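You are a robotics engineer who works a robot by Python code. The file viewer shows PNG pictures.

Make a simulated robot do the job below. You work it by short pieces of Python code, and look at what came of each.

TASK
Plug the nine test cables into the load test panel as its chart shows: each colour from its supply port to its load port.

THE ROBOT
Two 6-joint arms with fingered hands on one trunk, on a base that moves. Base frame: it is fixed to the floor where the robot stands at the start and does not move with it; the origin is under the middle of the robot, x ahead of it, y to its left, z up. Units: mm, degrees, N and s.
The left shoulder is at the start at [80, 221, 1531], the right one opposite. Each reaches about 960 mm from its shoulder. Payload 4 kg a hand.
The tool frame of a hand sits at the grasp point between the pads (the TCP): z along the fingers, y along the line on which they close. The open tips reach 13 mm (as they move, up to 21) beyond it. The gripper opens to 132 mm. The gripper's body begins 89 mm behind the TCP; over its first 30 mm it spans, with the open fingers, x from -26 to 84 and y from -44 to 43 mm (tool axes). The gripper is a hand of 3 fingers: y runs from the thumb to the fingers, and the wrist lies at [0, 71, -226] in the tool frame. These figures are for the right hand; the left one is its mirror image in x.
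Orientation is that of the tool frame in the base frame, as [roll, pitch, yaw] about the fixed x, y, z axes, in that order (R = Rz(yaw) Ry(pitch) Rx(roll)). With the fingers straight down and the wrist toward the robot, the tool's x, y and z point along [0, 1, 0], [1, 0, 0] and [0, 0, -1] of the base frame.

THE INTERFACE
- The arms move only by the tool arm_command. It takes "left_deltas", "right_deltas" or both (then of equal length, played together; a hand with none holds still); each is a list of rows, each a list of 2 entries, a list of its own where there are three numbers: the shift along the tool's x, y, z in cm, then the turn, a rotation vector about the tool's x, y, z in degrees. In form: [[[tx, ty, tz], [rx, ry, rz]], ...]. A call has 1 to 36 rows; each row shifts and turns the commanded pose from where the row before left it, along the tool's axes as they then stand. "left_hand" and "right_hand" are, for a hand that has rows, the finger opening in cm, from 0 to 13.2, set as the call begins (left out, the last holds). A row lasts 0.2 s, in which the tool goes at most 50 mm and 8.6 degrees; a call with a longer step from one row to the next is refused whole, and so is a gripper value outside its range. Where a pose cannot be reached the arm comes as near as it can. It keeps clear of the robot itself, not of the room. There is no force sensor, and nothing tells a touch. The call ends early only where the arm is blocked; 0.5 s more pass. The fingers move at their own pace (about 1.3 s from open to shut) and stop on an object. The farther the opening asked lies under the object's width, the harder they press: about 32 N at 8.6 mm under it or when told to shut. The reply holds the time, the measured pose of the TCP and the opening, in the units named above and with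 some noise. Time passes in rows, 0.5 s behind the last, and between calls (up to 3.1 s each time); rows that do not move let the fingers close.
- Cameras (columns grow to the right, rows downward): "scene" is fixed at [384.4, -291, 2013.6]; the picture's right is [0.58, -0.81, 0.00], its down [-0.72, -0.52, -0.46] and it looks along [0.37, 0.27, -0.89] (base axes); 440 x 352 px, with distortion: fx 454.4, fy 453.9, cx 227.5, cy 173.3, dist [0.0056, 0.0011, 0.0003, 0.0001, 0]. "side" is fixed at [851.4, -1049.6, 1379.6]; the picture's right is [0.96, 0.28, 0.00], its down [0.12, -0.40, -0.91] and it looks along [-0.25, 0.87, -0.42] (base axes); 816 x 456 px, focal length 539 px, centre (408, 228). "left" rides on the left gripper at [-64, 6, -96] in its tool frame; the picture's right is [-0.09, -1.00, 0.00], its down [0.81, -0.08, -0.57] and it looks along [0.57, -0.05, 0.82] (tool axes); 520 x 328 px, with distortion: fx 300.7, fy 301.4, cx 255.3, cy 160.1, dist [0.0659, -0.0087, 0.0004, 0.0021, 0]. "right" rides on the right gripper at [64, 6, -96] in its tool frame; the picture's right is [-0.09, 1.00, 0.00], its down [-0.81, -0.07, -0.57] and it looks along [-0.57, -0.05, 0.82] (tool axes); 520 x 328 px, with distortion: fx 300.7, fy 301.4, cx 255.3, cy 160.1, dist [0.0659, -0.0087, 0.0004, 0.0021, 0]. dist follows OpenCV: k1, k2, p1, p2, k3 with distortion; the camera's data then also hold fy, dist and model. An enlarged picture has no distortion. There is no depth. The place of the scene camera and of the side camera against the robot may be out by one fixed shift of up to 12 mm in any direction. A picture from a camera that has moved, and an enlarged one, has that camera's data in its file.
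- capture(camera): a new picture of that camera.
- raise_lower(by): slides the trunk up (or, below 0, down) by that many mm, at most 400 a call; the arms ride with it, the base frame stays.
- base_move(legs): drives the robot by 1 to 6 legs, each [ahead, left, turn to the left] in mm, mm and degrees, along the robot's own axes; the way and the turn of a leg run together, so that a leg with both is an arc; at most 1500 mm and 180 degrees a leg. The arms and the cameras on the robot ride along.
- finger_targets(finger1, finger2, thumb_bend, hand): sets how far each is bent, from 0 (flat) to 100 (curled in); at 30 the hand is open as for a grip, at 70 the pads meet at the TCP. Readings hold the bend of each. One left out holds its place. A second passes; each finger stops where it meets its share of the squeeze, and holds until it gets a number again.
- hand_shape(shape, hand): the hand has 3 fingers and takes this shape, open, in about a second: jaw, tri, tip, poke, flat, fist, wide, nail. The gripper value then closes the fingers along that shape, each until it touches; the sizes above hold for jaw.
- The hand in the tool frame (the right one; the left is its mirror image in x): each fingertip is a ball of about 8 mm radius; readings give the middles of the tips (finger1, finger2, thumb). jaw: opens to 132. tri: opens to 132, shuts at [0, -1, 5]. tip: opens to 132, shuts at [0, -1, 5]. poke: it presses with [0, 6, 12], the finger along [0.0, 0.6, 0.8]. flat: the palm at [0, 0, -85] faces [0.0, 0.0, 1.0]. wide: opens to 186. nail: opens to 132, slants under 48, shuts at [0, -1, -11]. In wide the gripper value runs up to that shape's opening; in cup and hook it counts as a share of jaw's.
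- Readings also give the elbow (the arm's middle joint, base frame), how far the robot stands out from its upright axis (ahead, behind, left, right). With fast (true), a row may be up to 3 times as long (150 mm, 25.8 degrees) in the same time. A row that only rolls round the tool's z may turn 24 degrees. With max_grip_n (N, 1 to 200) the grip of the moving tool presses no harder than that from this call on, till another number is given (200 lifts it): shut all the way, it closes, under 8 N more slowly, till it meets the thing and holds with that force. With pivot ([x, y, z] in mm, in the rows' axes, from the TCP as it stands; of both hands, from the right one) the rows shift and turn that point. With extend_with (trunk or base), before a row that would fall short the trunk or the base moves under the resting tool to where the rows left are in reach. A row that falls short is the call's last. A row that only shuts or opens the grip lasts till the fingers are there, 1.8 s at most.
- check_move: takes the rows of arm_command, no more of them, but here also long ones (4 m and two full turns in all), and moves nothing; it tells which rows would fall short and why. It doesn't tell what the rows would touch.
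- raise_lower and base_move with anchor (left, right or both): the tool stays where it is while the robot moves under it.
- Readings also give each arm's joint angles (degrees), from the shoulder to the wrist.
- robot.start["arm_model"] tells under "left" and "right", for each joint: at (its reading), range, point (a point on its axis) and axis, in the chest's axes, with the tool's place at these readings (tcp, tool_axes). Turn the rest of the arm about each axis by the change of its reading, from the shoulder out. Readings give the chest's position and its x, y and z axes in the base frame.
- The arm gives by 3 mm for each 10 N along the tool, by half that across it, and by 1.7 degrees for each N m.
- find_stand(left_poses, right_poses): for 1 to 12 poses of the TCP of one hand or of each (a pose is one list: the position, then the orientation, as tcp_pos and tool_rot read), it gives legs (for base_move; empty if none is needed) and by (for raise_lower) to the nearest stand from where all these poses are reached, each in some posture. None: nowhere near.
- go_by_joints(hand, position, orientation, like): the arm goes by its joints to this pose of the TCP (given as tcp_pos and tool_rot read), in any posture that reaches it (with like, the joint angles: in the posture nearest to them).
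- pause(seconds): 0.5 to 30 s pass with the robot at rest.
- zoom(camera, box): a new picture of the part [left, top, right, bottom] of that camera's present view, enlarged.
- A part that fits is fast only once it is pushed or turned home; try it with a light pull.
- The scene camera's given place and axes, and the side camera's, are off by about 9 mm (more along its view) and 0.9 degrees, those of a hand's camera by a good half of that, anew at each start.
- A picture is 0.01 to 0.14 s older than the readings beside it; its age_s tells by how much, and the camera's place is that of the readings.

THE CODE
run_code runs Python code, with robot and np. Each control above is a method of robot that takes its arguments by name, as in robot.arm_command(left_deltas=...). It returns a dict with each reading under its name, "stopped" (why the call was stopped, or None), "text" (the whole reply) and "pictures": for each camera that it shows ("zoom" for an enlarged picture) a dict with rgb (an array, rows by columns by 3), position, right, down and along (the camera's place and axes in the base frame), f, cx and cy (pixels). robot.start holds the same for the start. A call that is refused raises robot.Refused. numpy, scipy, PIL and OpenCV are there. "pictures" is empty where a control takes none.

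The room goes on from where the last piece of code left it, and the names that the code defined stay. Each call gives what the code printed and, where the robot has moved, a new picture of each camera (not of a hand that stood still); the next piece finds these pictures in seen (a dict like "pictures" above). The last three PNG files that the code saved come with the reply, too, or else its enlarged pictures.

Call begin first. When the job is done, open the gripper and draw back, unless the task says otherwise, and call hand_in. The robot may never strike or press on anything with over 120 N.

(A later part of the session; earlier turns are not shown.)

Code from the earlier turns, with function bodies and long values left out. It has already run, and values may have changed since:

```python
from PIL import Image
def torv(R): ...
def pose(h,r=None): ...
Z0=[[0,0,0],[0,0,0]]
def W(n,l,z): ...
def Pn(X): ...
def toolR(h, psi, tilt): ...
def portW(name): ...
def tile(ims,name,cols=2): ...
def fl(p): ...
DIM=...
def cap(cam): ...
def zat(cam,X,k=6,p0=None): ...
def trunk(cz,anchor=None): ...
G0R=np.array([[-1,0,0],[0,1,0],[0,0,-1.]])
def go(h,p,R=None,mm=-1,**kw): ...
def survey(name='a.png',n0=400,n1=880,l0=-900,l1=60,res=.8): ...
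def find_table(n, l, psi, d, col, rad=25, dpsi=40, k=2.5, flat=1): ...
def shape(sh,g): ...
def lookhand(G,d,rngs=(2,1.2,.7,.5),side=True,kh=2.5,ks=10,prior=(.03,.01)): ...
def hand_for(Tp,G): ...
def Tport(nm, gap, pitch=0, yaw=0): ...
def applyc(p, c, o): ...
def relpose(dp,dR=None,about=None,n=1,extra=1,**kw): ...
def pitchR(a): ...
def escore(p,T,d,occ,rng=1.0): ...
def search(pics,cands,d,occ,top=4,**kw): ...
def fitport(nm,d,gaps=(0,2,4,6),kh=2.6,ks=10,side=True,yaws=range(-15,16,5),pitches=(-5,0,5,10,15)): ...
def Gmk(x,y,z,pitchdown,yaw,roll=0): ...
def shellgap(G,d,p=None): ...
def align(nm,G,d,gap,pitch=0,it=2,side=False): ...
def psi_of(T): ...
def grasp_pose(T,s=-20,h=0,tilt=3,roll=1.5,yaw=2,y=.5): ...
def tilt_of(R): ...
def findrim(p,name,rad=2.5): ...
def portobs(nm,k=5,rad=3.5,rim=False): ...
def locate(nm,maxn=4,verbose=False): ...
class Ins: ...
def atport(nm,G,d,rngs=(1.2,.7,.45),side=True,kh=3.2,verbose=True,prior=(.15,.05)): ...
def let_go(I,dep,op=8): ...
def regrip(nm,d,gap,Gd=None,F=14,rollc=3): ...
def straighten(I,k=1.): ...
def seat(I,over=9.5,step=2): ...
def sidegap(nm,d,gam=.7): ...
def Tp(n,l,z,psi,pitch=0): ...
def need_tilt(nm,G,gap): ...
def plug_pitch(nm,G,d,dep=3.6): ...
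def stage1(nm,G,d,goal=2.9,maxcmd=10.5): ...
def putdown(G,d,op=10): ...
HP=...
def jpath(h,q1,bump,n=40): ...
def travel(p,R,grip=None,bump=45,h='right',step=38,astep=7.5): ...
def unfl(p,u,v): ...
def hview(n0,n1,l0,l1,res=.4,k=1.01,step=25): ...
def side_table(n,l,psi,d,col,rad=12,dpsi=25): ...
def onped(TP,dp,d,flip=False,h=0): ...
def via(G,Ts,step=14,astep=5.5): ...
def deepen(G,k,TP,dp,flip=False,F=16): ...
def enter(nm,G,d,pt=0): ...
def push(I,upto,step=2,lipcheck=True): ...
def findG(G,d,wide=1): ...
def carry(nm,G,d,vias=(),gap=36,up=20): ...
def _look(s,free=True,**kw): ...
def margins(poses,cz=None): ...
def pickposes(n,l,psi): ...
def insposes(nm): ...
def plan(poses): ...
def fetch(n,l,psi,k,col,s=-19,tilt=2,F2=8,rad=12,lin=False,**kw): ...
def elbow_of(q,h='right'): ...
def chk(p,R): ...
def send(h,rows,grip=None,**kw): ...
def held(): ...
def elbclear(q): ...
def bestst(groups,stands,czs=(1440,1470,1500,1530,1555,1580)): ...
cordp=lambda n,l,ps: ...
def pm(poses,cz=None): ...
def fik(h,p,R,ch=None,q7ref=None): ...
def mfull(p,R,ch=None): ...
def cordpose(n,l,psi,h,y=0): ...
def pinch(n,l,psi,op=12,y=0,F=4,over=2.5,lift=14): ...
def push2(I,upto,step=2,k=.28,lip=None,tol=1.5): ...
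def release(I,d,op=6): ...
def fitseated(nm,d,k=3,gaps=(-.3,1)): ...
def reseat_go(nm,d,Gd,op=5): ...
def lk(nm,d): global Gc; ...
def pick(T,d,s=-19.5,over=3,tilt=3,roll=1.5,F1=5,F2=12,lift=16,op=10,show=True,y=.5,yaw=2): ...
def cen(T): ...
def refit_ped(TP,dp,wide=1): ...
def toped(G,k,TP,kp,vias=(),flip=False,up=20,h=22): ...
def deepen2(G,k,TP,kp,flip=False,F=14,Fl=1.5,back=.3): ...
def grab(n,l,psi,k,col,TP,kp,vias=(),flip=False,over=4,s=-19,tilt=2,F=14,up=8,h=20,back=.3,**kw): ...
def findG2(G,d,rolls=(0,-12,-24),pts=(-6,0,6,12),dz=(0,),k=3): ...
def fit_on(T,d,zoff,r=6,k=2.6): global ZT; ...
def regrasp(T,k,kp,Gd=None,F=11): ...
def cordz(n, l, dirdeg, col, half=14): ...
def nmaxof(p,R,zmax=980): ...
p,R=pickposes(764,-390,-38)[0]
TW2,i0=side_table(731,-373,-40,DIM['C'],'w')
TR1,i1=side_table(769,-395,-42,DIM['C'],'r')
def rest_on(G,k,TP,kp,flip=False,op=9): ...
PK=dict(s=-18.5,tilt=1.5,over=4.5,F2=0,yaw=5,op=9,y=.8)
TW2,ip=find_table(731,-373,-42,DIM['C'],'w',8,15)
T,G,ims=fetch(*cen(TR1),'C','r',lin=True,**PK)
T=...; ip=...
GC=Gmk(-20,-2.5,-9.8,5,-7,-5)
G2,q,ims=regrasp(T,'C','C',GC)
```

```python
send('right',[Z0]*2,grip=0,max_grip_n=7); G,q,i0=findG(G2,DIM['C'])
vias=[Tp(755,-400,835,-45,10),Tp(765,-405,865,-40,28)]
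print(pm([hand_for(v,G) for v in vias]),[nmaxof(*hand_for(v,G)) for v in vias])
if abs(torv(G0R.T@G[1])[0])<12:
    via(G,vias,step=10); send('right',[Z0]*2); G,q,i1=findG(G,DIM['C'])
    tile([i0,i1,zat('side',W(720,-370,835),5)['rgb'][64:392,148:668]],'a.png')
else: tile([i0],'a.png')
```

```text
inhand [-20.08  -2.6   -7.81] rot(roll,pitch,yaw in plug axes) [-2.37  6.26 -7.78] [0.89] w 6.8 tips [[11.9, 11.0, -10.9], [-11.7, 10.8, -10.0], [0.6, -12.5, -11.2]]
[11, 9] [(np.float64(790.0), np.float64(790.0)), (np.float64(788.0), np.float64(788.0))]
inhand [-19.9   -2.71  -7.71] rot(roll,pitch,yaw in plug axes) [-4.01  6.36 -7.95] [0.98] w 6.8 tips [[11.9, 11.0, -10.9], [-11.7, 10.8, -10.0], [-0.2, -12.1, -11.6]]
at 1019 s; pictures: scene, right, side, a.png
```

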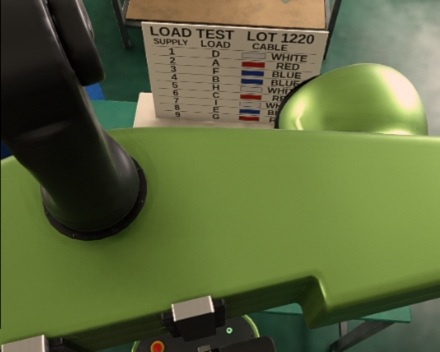

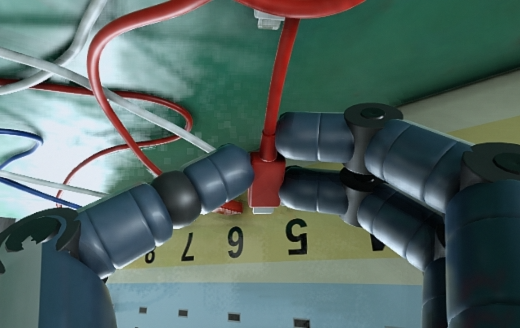

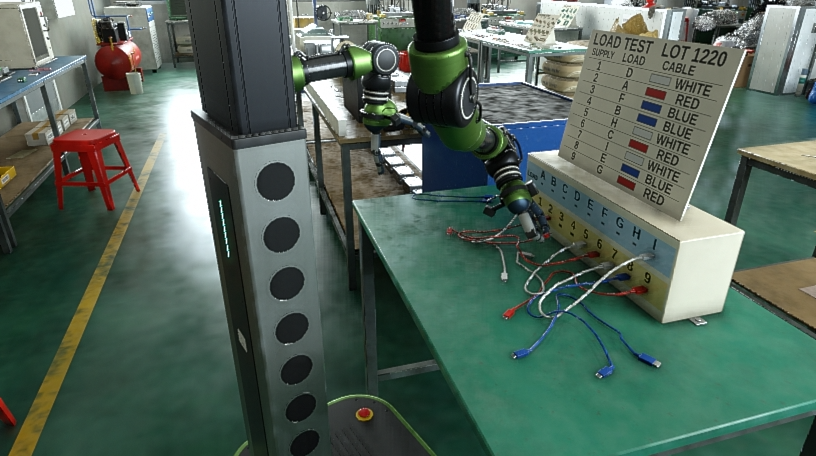

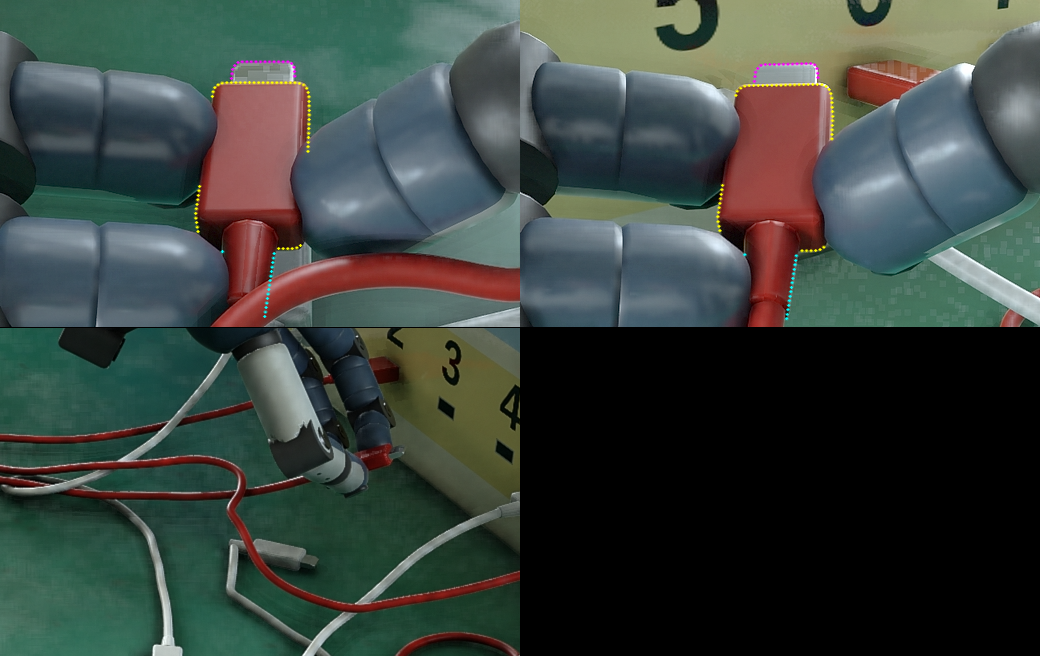

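```python
ims=[]
for F in (9,11):
    send('right',[Z0]*2,grip=0,max_grip_n=F); G,q,i0=findG(G,DIM['C']); ims.append(i0)
    if torv(G0R.T@G[1])[0]<-9: send('right',[Z0],grip=0,max_grip_n=F-3); break
vias=[Tp(765,-385,905,-25,15),Tp(760,-310,930,-10,6),Tp(772,-240,925,0,0)]
for cz in (1530,1545,1560,1575): print(cz,pm([hand_for(v,G) for v in vias+[Tport('A',36),Tport('A',0),Tport('A',-9)]],cz))
tile(ims,'a.png')
```

```text
inhand [-19.94  -2.68  -8.04] rot(roll,pitch,yaw in plug axes) [-3.53  5.76 -8.19] [0.97] w 6.9 tips [[11.9, 11.0, -10.9], [-12.2, 10.6, -11.1], [-0.2, -12.1, -11.6]]
inhand [-19.93  -2.51  -7.89] rot(roll,pitch,yaw in plug axes) [-3.57  6.86 -7.81] [0.94] w 7.0 tips [[11.9, 11.0, -10.9], [-12.2, 10.6, -11.1], [-0.2, -12.1, -11.6]]
1530 [4, 2, 6, 10, 14, 15]
1545 [6, 5, 8, 12, 15, 14]
1560 [8, 7, 10, 15, 13, 12]
1575 [11, 8, 13, 15, 11, 9]
at 1020 s; pictures: scene, side, a.png
```

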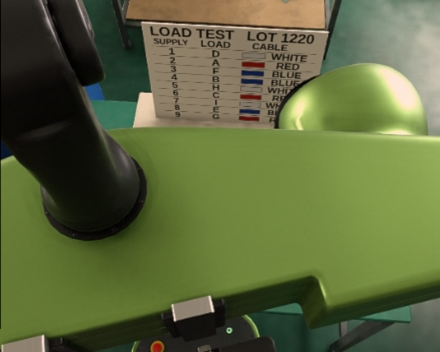

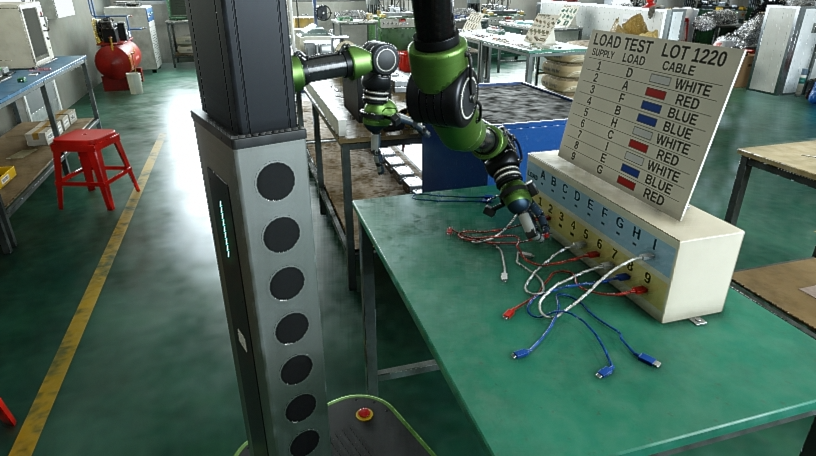

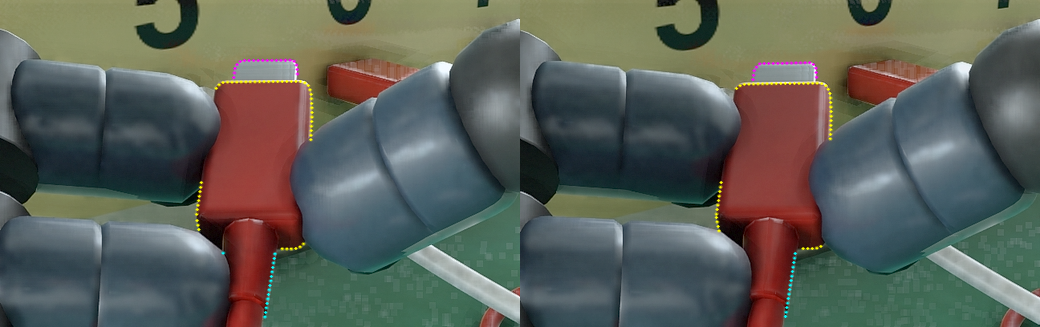

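```python
G,im=carry('A',G,DIM['C'],vias,up=0)
I=enter('A',G,DIM['C'])
tile([im]+I.ims[-3:],'a.png')
```

```text
inhand [-19.97  -2.14  -8.35] rot(roll,pitch,yaw in plug axes) [-3.37  5.59 -6.99] [0.9] w 6.8 tips [[11.9, 11.0, -10.9], [-12.2, 10.6, -11.1], [-0.2, -12.1, -11.6]]
t1025.9 tip-port [-30.34  -0.4    1.16] ypr [1.2 1.4 0.3] | G [-19.96  -2.14  -8.35] [-3.3  5.6 -6.9] AB3 [0.9] w 6.8
t1026.8 tip-port [-10.91  -0.07  -1.08] ypr [-0.6 -0.1 -0.3] | G [-20.07  -2.28  -8.25] [-3.7  5.6 -7.3] A3 [0.88] w 6.8
c-11.3 tip [-10.9  -0.1  -1.1] ypr [-1. -0. -0.] sh 5.74 G [-20.1  -2.3  -8.2] [-4.  6. -7.] 0.87 A3
c-8.0 tip [-7.6 -0.2 -0.6] ypr [-1. -0. -0.] sh 10.74 G [-20.2  -2.3  -8.1] [-4.  6. -7.] 0.89 A3
c-5.8 tip [-6.  -0.4 -0.1] ypr [-1. -0. -0.] sh 8.7 G [-20.2  -2.3  -8.1] [-4.  5. -7.] 0.89 A3
c-2.8 tip [-1.6 -0.3 -1.3] ypr [-1.  3. -1.] sh 5.34 G [-21.2  -2.3  -7.3] [-4.  3. -8.] 0.93 A'3
tilt 5.2 need 3.9
at 1029 s; pictures: scene, right, side, a.png
```

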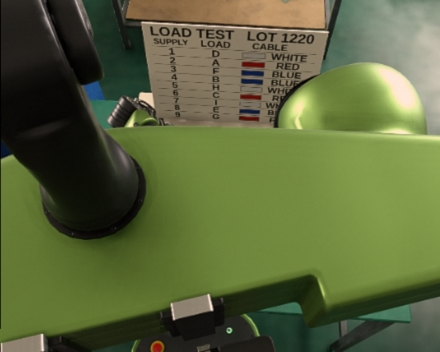

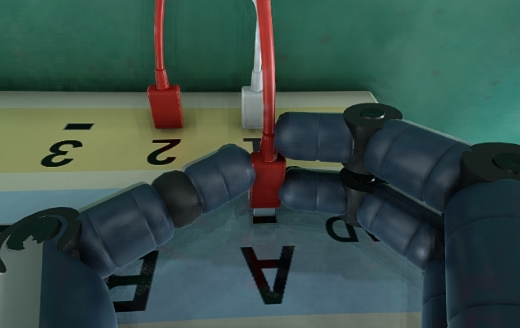

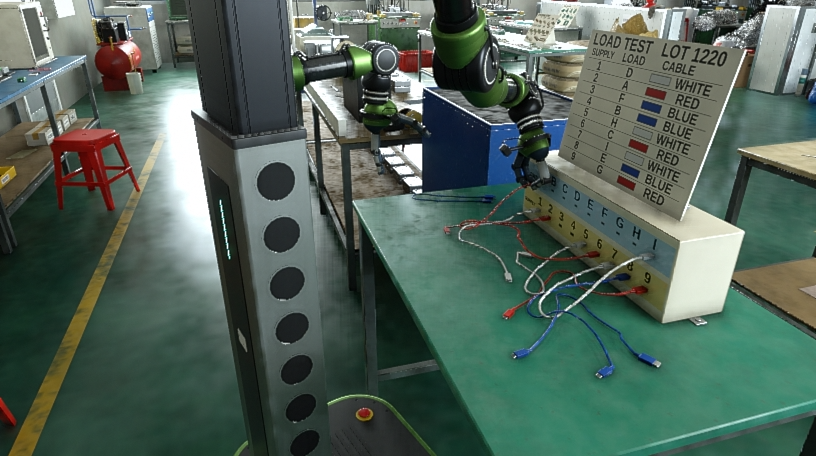

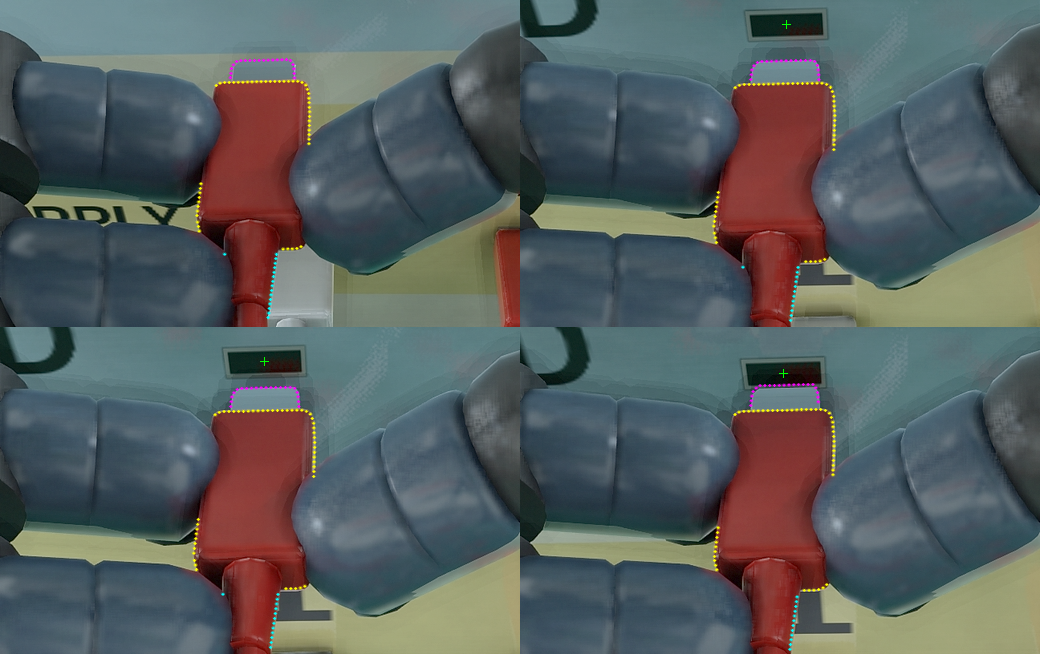

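```python
I.off.pop(); I.G=I.g0=G; I.cmd=I.acc+np.mean(I.off,0); print(I.cmd)
I.to(-1.5,0,0); I.look(False); I.G=G
ok=push2(I,7.5); print(ok)
tile(I.ims[-4:],'a.png')
```

```text
[-3.  0.  0.]
c-1.5 tip [-1.2 -0.7 -1.4] ypr [-1.  0. -1.] sh 5.78 G [-20.3  -2.3  -8. ] [-4.  5. -7.] 0.89 A3
c1.5 tip [ 1.1 -0.7 -1.4] ypr [-0.  0. -0.] sh 5.58 G [-20.2  -2.2  -7.7] [-4.  5. -7.] 0.96 A'3
c3.5 tip [ 2.6 -0.4 -1.5] ypr [-1. -1. -0.] sh 5.06 G [-20.1  -2.2  -7.1] [-3.  6. -7.] 0.93 A'3
c5.5 tip [ 3.3 -0.2 -1.7] ypr [-1. -0. -1.] sh 4.9 G [-20.   -2.3  -7. ] [-4.  6. -8.] 0.93 A'3
c7.5 tip [ 3.1 -0.2 -1.2] ypr [-0. -0. -1.] sh 4.62 G [-19.5  -2.1  -7.3] [-4.  6. -7.] 0.93 A'3
True
at 1034 s; pictures: scene, right, side, a.png
```

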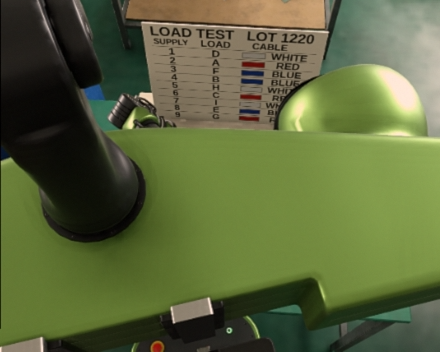

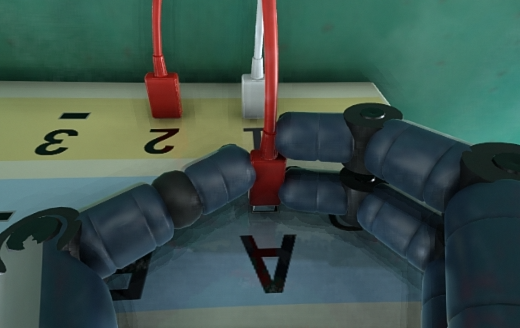

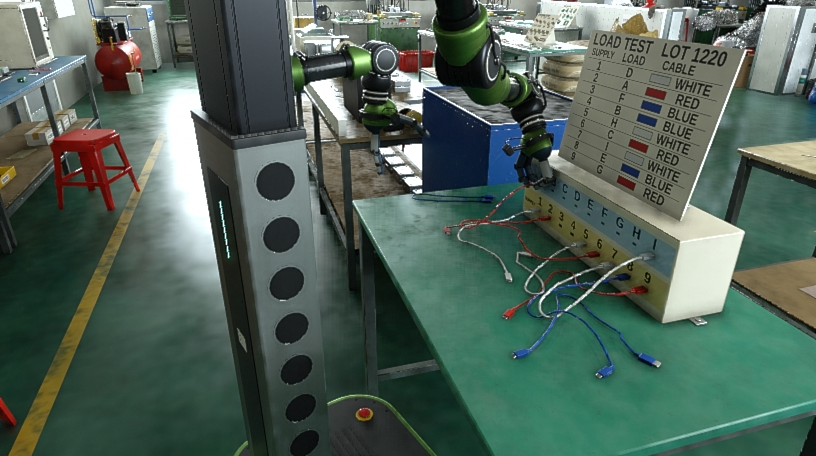

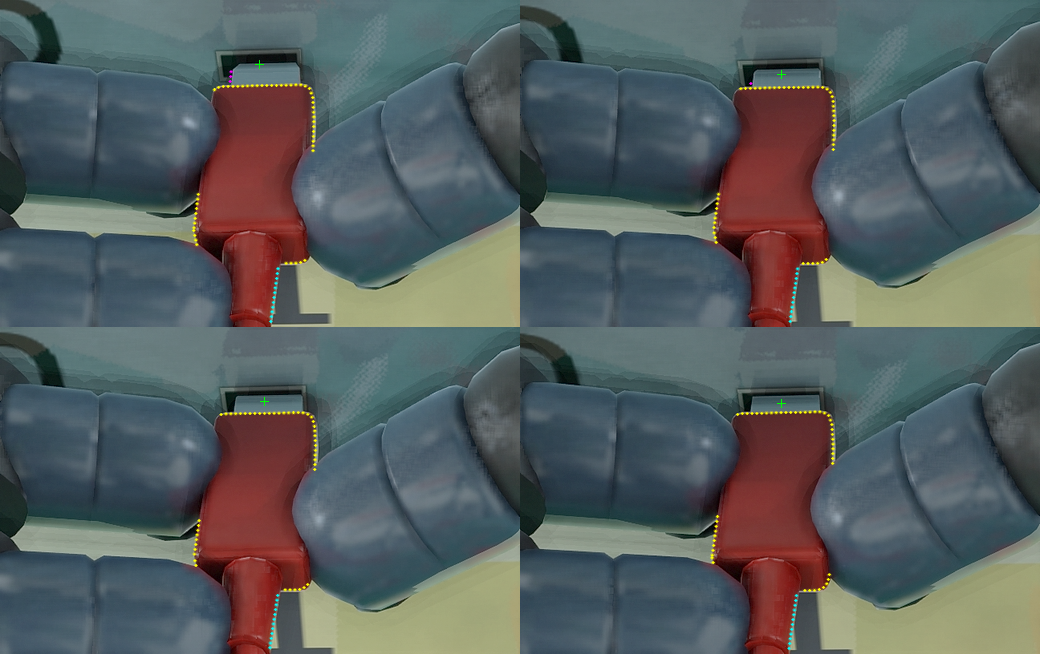

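```python
I.mv(np.array([0,.4,0]))
ok=push2(I,15.5); print(ok)
tile(I.ims[-4:],'a.png')
```

```text
c9.5 tip [ 4.5  0.1 -1.5] ypr [-1. -0. -1.] sh 3.7 G [-19.1  -2.   -7.5] [-4.  6. -7.] 0.98 A'3
c11.5 tip [ 5.6  0.3 -1.8] ypr [-0. -0. -1.] sh 2.86 G [-18.9  -1.8  -7.6] [-4.  6. -7.] 1.0 A'3
c13.5 tip [ 8.5 -0.3 -1.7] ypr [-1. -1. -1.] sh 1.66 G [-18.4  -2.   -8.2] [-5.  6. -7.] 0.95 3
c15.5 tip [ 8.5 -0.3 -1.6] ypr [-0. -1. -2.] sh 1.7 G [-18.1  -1.8  -8.1] [-5.  7. -7.] 0.97 3
True
at 1037 s; pictures: scene, right, side, a.png
```

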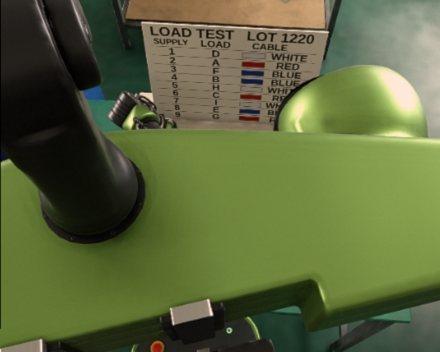

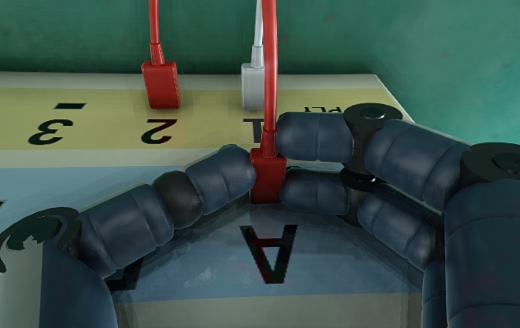

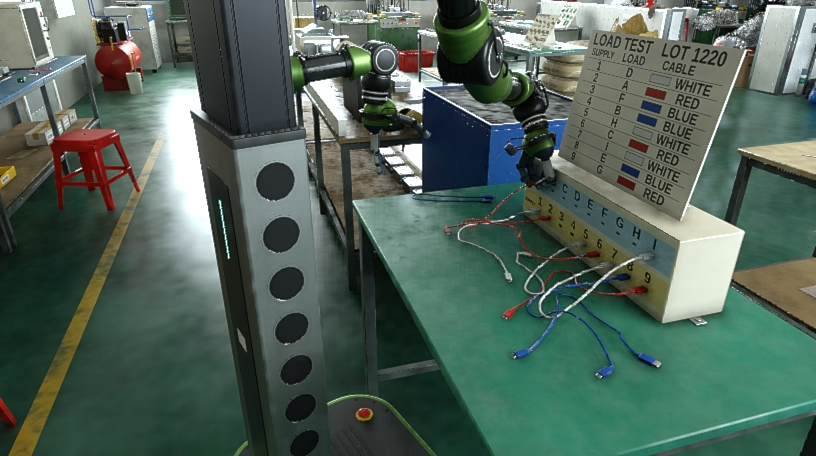

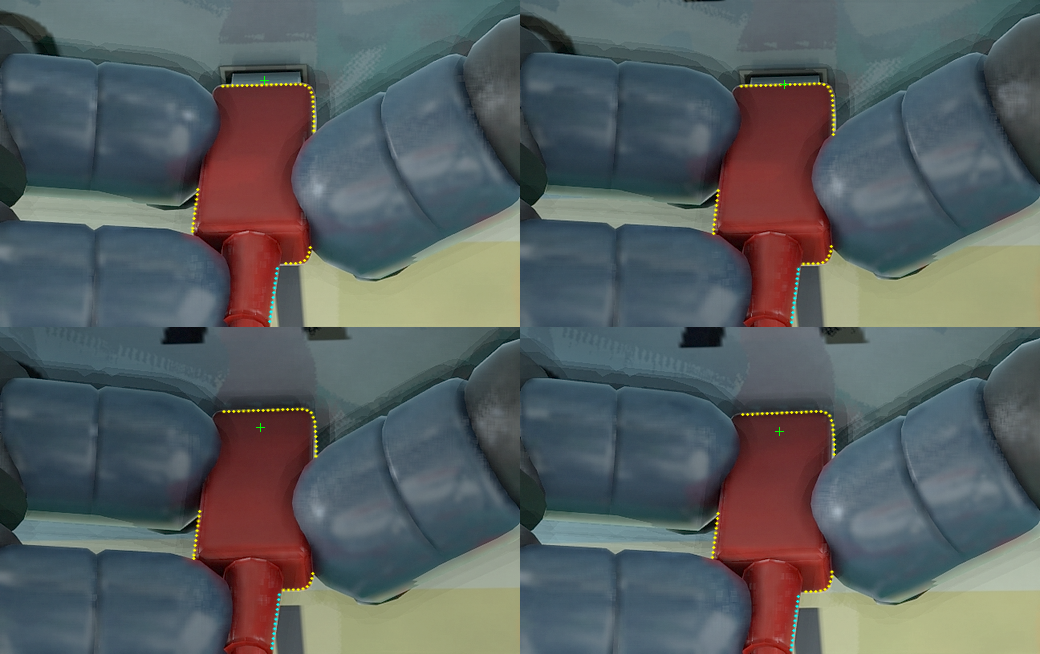

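```python
release(I,DIM['C']); go('right',W(660,-250,960),toolR('right',0,5),step=22,mm=-6); send('right',[Z0])
ims=[sidegap('A',DIM['C'])[1],sidegap('1',DIM['A'])[1],sidegap('2',DIM['A'])[1],sidegap('6',DIM['A'])[1]]; tile(ims,'b.png'); survey('a.png')
```

```text
Traceback (most recent call last):
  File "code180", line 1, in <module>
    release(I,DIM['C']); go('right',W(660,-250,960),toolR('right',0,5),step=22,mm=-6); send('right',[Z0])
                         ~~^^^^^^^^^^^^^^^^^^^^^^^^^^^^^^^^^^^^^^^^^^^^^^^^^^^^^^^^^^
  File "code33", line 12, in go
    if m<mm: raise RuntimeError('UNREACHABLE margin %.1f q %s'%(m,q.round()))
             ^^^^^^^^^^^^^^^^^^^^^^^^^^^^^^^^^^^^^^^^^^^^^^^^^^^^^^^^^^^^^^^^
RuntimeError: UNREACHABLE margin -9.5 q [ -41.    8.    0.   86.  -29. -124.  -41.]
at 1043 s; pictures: scene, right, side
```

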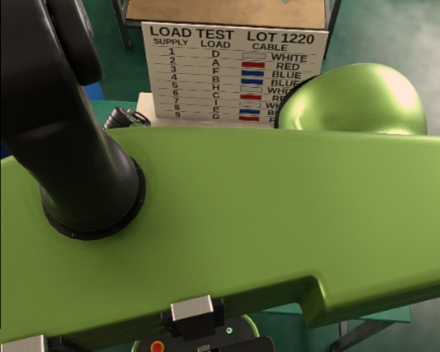

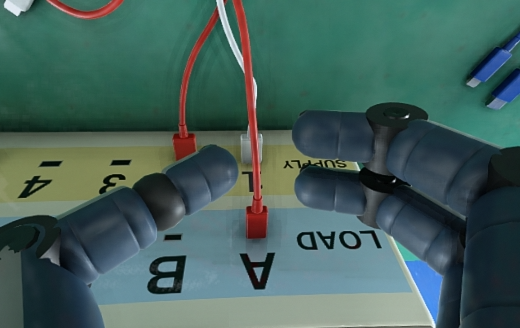

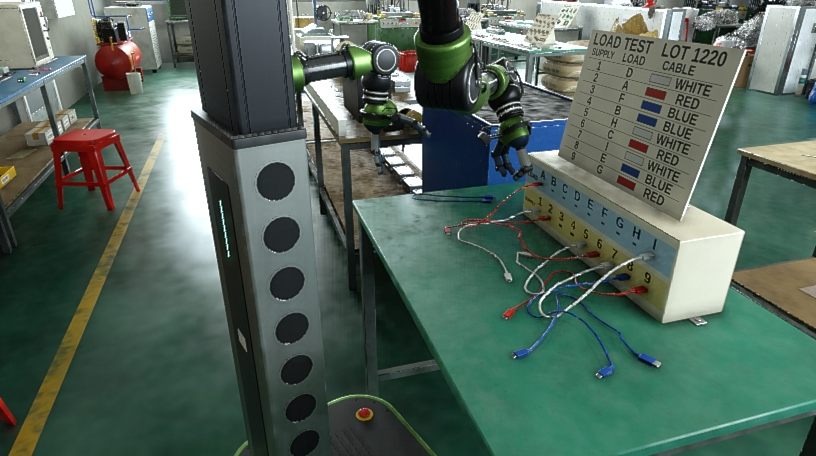

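```python
ims=[sidegap('A',DIM['C'])[1],sidegap('1',DIM['A'])[1],sidegap('2',DIM['A'])[1],sidegap('6',DIM['A'])[1]]; tile(ims,'b.png'); survey('a.png')
Image.fromarray(zat('side',W(680,-330,815),4.5)['rgb']).save('c.png')
```

```text
A side gap -0.63 dz -0.01 ] yaw 0.0 pitch(up+) -0.1 roll -0.4 [1.0]
1 side gap -0.42 dz -0.15 ] yaw 0.2 pitch(up+) -0.2 roll -0.8 [0.99]
2 side gap -0.11 dz -0.30 ] yaw -0.2 pitch(up+) 2.2 roll -1.7 [0.98]
6 side gap -0.38 dz -0.20 ] yaw -0.3 pitch(up+) 1.9 roll -1.3 [0.98]
at 1043 s; pictures: b.png, a.png, c.png
```

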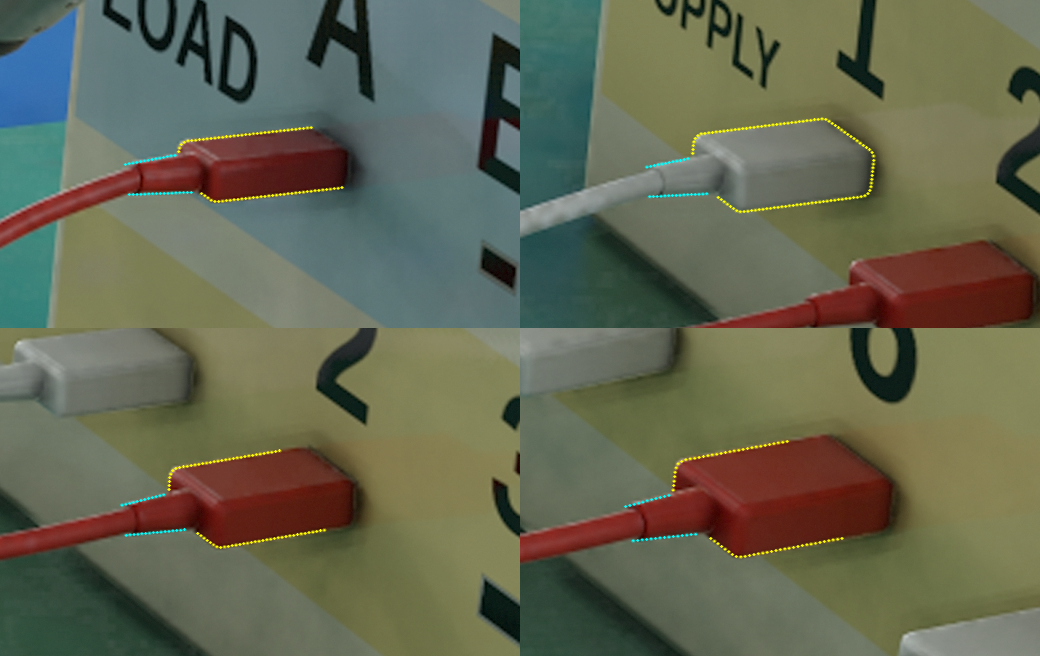

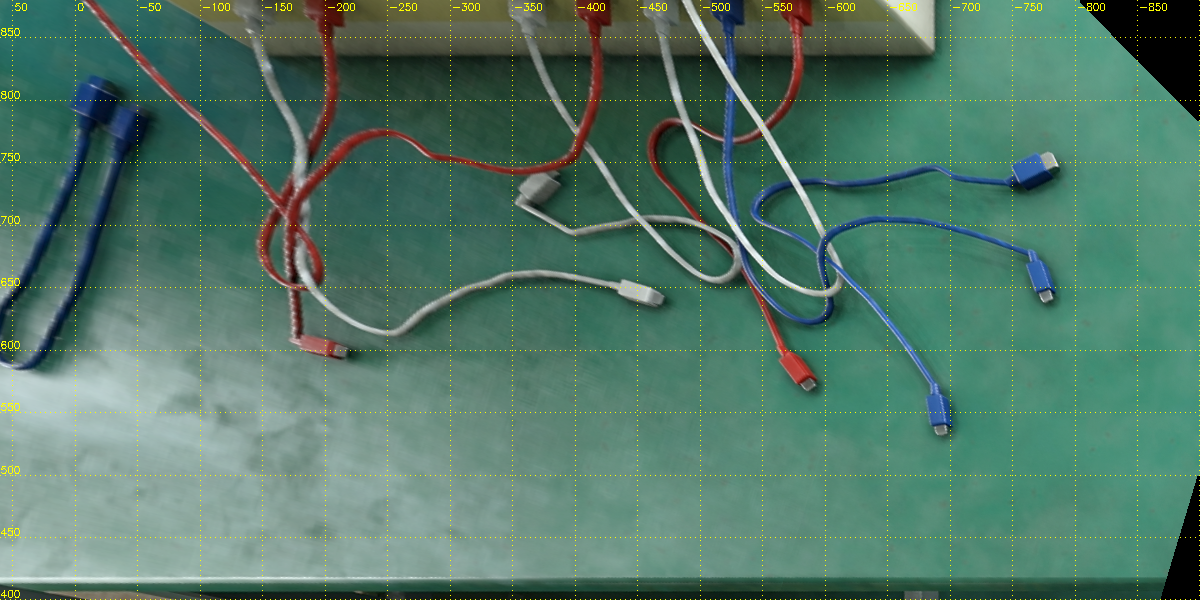

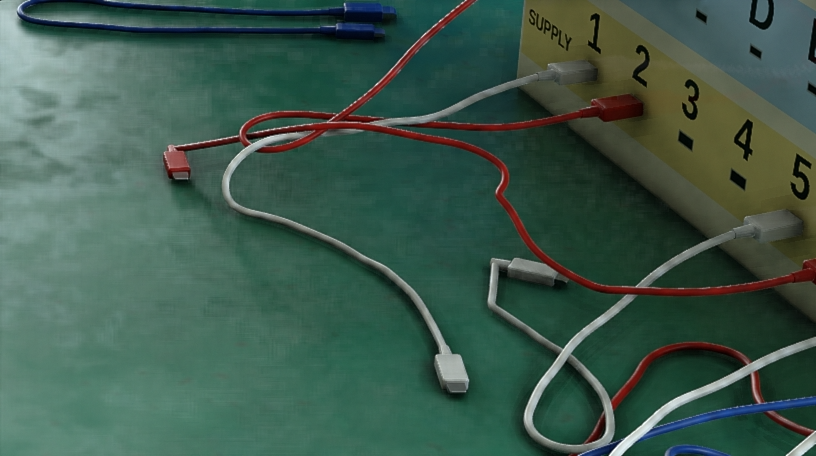

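```python
p,R=W(775,-282,935),toolR('right',5,3); print(pm([(p,R)]))
go('right',W(760,-240,950),toolR('right',5,4),step=15,mm=-4); go('right',W(765,-285,940),R,step=15,mm=-4); send('right',[Z0])
tile([fl(zat('right',portW(k)+W(-6,0,0),7)) for k in '21A'],'a.png')
```

```text
[5]
at 1045 s; pictures: scene, right, side, a.png
```

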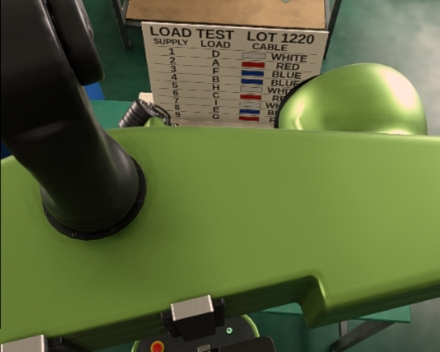

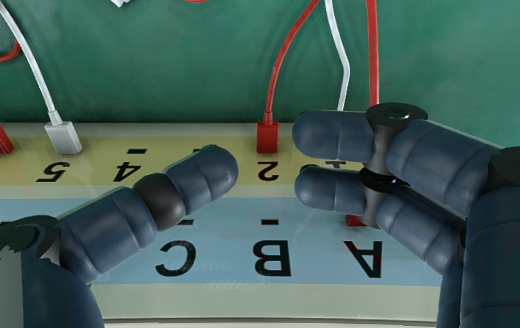

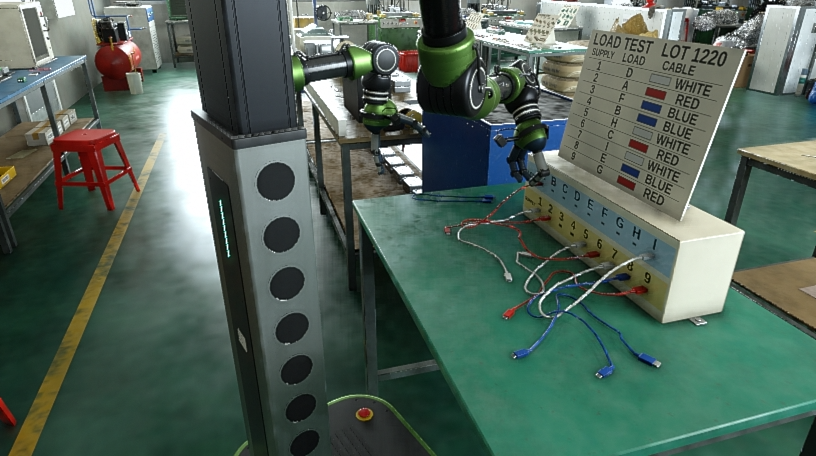

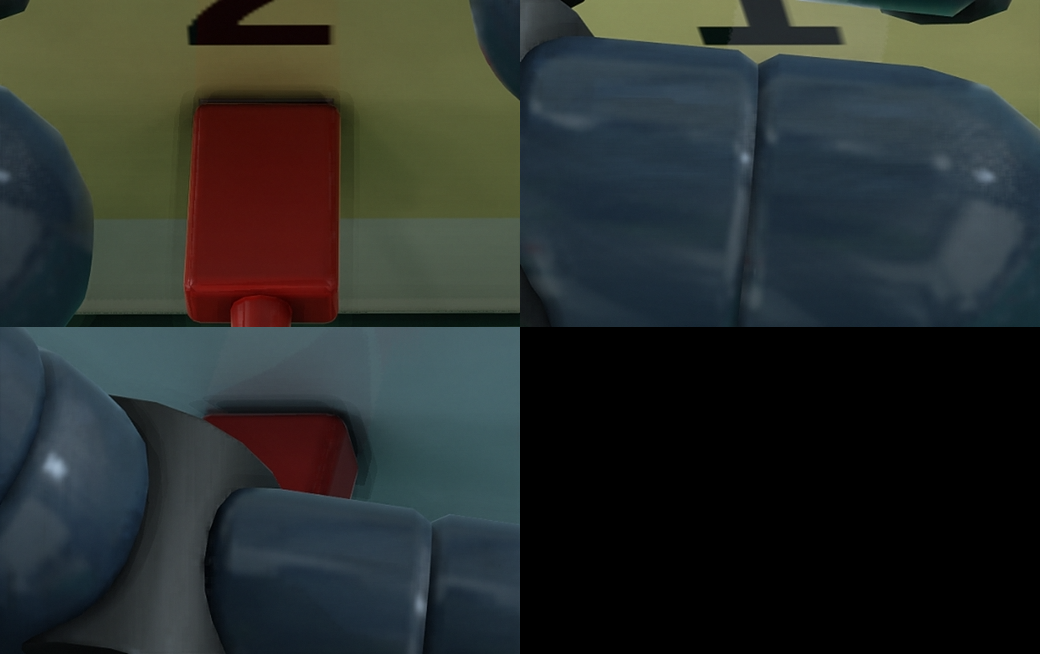

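```python
go('right',W(720,-330,925),toolR('right',0,3),step=18,mm=-4); go('right',W(665,-365,885),toolR('right',-15,1),step=18,mm=-4,grip=90); send('right',[Z0])
for n,l in ((742,-420),(742,-390),(742,-360),(745,-330)): cordz(n,l,90,'r',half=22)
Image.fromarray(hview(640,810,-480,-290,res=.2,step=10)).save('a.png')
```

```text
!! right hand out of reach, approached as far as the arm can: row 3 (row 3: joint 5 at its end (1 is at the shoulder); short by 15.0 mm and 3.0 degrees)
Traceback (most recent call last):
  File "code183", line 1, in <module>
    go('right',W(720,-330,925),toolR('right',0,3),step=18,mm=-4); go('right',W(665,-365,885),toolR('right',-15,1),step=18,mm=-4,grip=90); send('right',[Z0])
                                                                  ~~^^^^^^^^^^^^^^^^^^^^^^^^^^^^^^^^^^^^^^^^^^^^^^^^^^^^^^^^^^^^^^^^^^^^
  File "code33", line 13, in go
    return move(h,p,R,**kw)
  File "code4", line 30, in move
    return send(h,mkrows(p0,R0,np.array(p,float),R,step,astep,nmin),grip,**kw)
  File "code106", line 8, in send
    if r.get('stopped') or 'out of reach' in r['text']: raise RuntimeError('STOPPED '+str(r.get('stopped')))
                                                        ^^^^^^^^^^^^^^^^^^^^^^^^^^^^^^^^^^^^^^^^^^^^^^^^^^^^
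RuntimeError: STOPPED None
at 1048 s; pictures: scene, right, side
```

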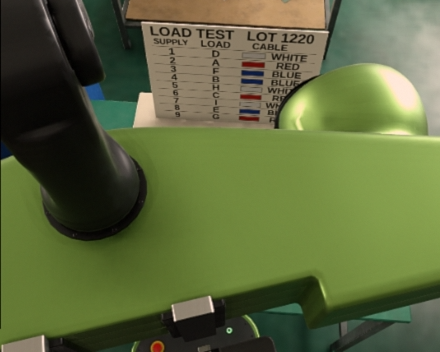

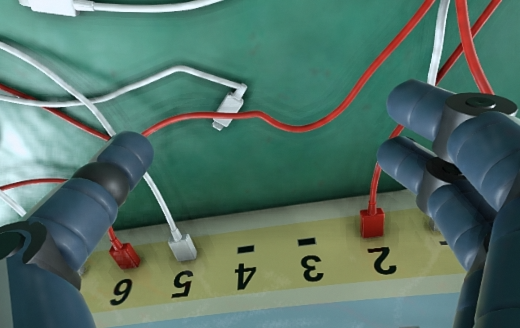

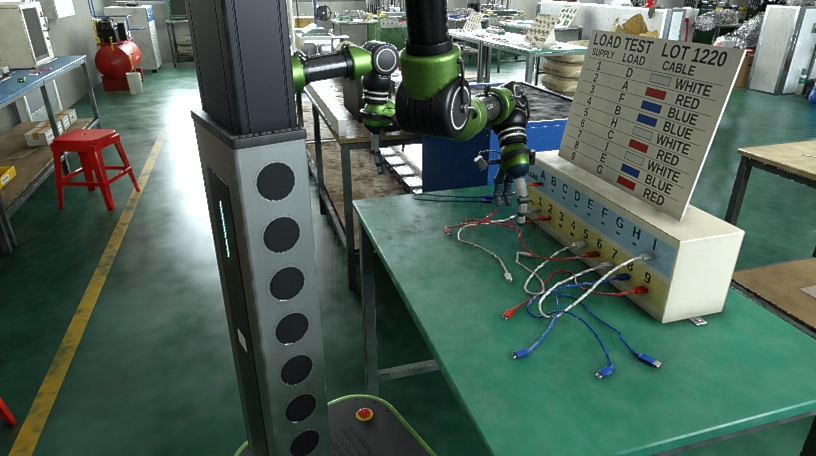

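```python
print(Pn(pose('right')[0]))
for n,l in ((735,-430),(730,-400),(730,-370),(735,-340),(735,-310)): cordz(n,l,90,'r',half=25)
Image.fromarray(hview(640,810,-480,-290,res=.2,step=10)).save('a.png')
```

```text
[ 698.41 -342.32  906.5 ]
[array([ 729.5, -438. ,  822.6]), array([ 726.1, -430. ,  824.9]), array([ 722.3, -422. ,  826.9])]
[array([ 717.8, -408. ,  828.1]), array([ 716.8, -400. ,  828.4]), array([ 717. , -392. ,  828.4])]
[array([ 720.9, -378. ,  826.1]), array([ 723.9, -370. ,  824.1]), array([ 725.6, -362. ,  824. ])]
[array([ 733.6, -348. ,  816.2]), array([ 746.4, -340. ,  802.4]), array([ 749.6, -332. ,  802. ])]
[array([ 740.4, -318. ,  828.2]), array([ 743.5, -310. ,  820.2]), array([ 748.9, -302. ,  807.5])]
at 1048 s; pictures: a.png
```

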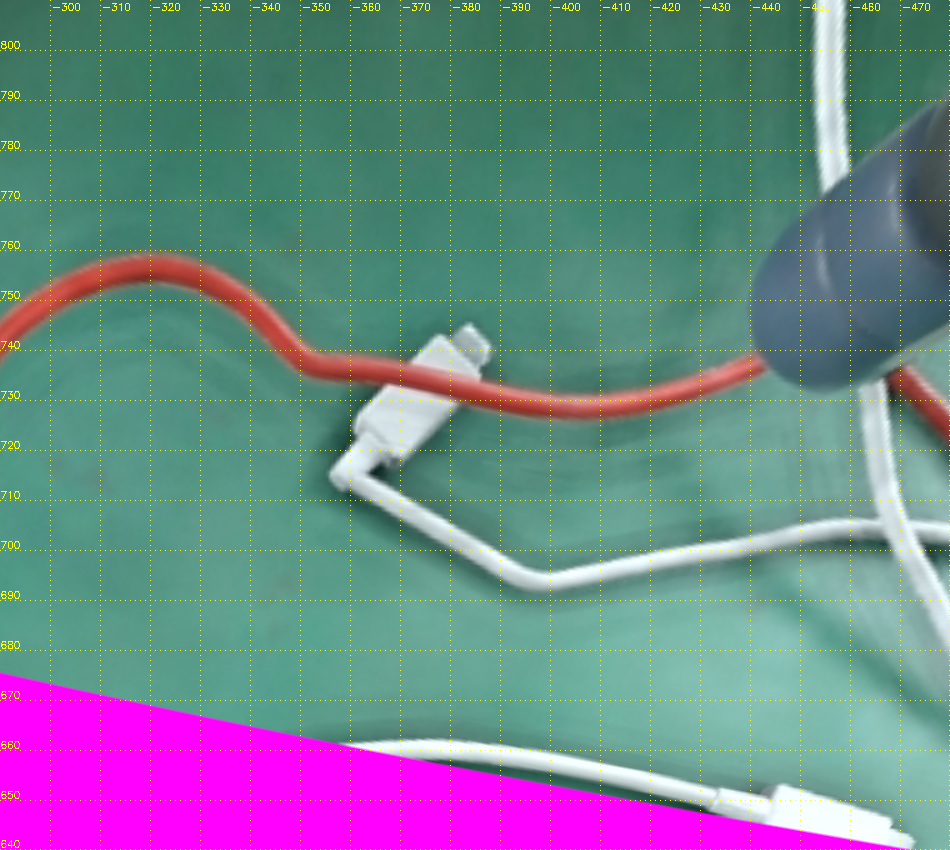

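```python
way=[(690,-365,880,0),(675,-385,845,0),(680,-385,820,0),(752,-385,817,0)]
ps=[(W(n,l,z),toolR('right',a,3)) for n,l,z,a in way]; print(pm(ps))
go('right',*ps[0],step=12,mm=-4,grip=14); go('right',*ps[1],step=12); go('right',*ps[2],step=10); go('right',*ps[3],step=8); send('right',[Z0]*2)
i0=zat('side',W(740,-390,820),5)['rgb'][64:392,148:668]; i1=fl(cap('right'))
go('right',W(700,-380,822),toolR('right',0,3),step=8); send('right',[Z0]*3)
tile([i0,i1,zat('side',W(740,-390,820),5)['rgb'][64:392,148:668],fl(cap('right'))],'a.png')
```

```text
[7, 13, 14, 17]
at 1058 s; pictures: scene, right, side, a.png
```

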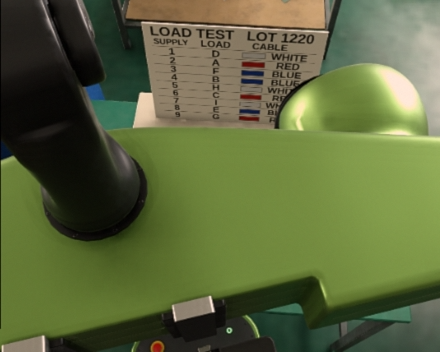

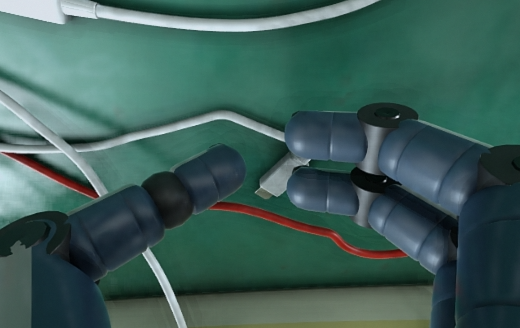

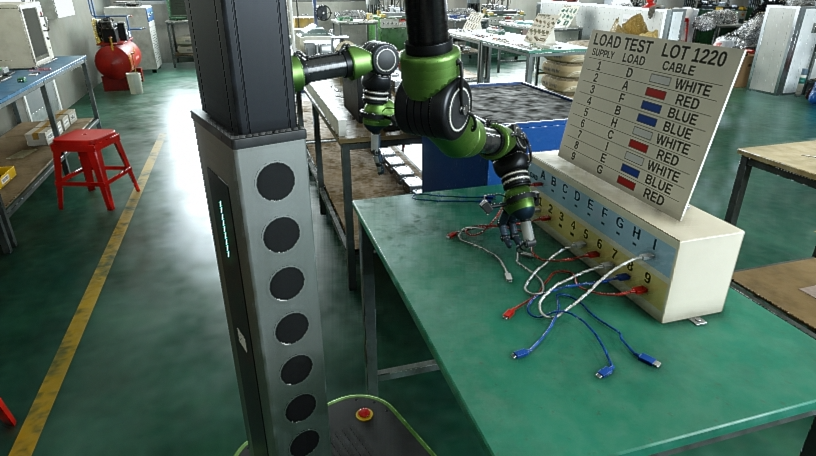

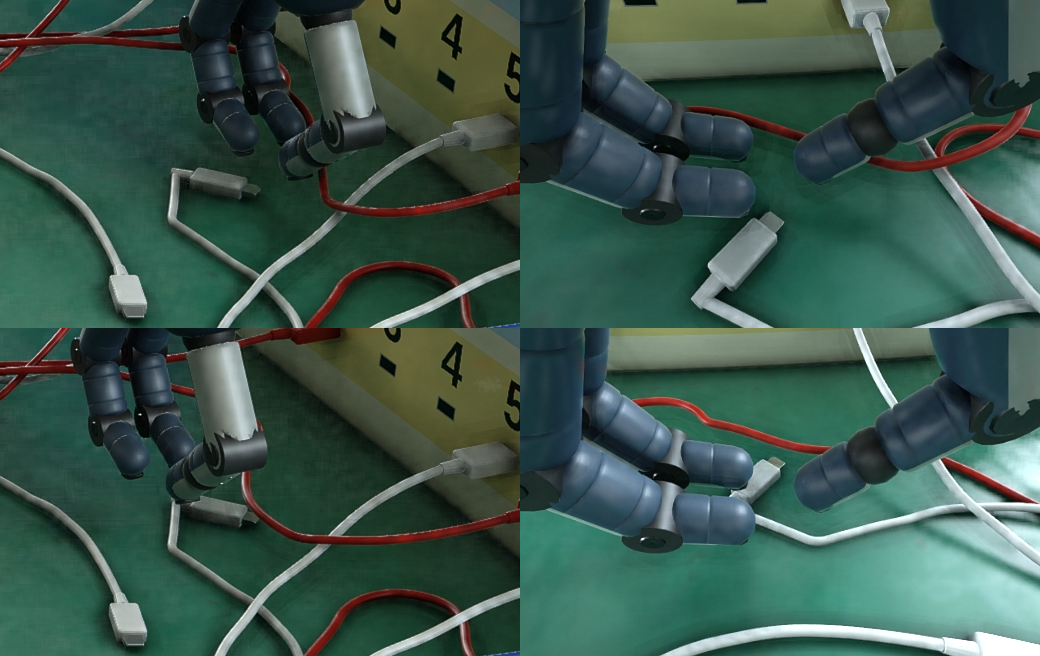

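```python
go('right',W(708,-352,816),toolR('right',-38,1.5),step=8,grip=21.5); send('right',[Z0])
TW2,i0=find_table(730,-373,-43,DIM['C'],'w',6,12); TW1,i1=side_table(646,-452,-105,DIM['C'],'w')
Gs=Gmk(-18.5,-3.5,-5,0,-8.5,1.5)
for fl_ in (False,True): print(fl_,pm([hand_for(onped(TW1,DIM['C'],DIM['C'],fl_,h=h),g) for h in (0,22) for g in (Gs,GC)]))
tile([i0,i1,fl(cap('right'))],'a.png')
```

```text
coarse 0.82 pos [ 738.02 -380.63  803.35] yaw -45.0 pitch(up+) -0.0 roll 0.0 [1.0]
side coarse 0.88 pos [ 641.75 -464.35  803.35] yaw -106.9 pitch(up+) 0.0 roll -0.0 [0.83]
False [8, 13, 4, 9]
True [25, 21, 28, 25]
at 1060 s; pictures: scene, right, side, a.png
```

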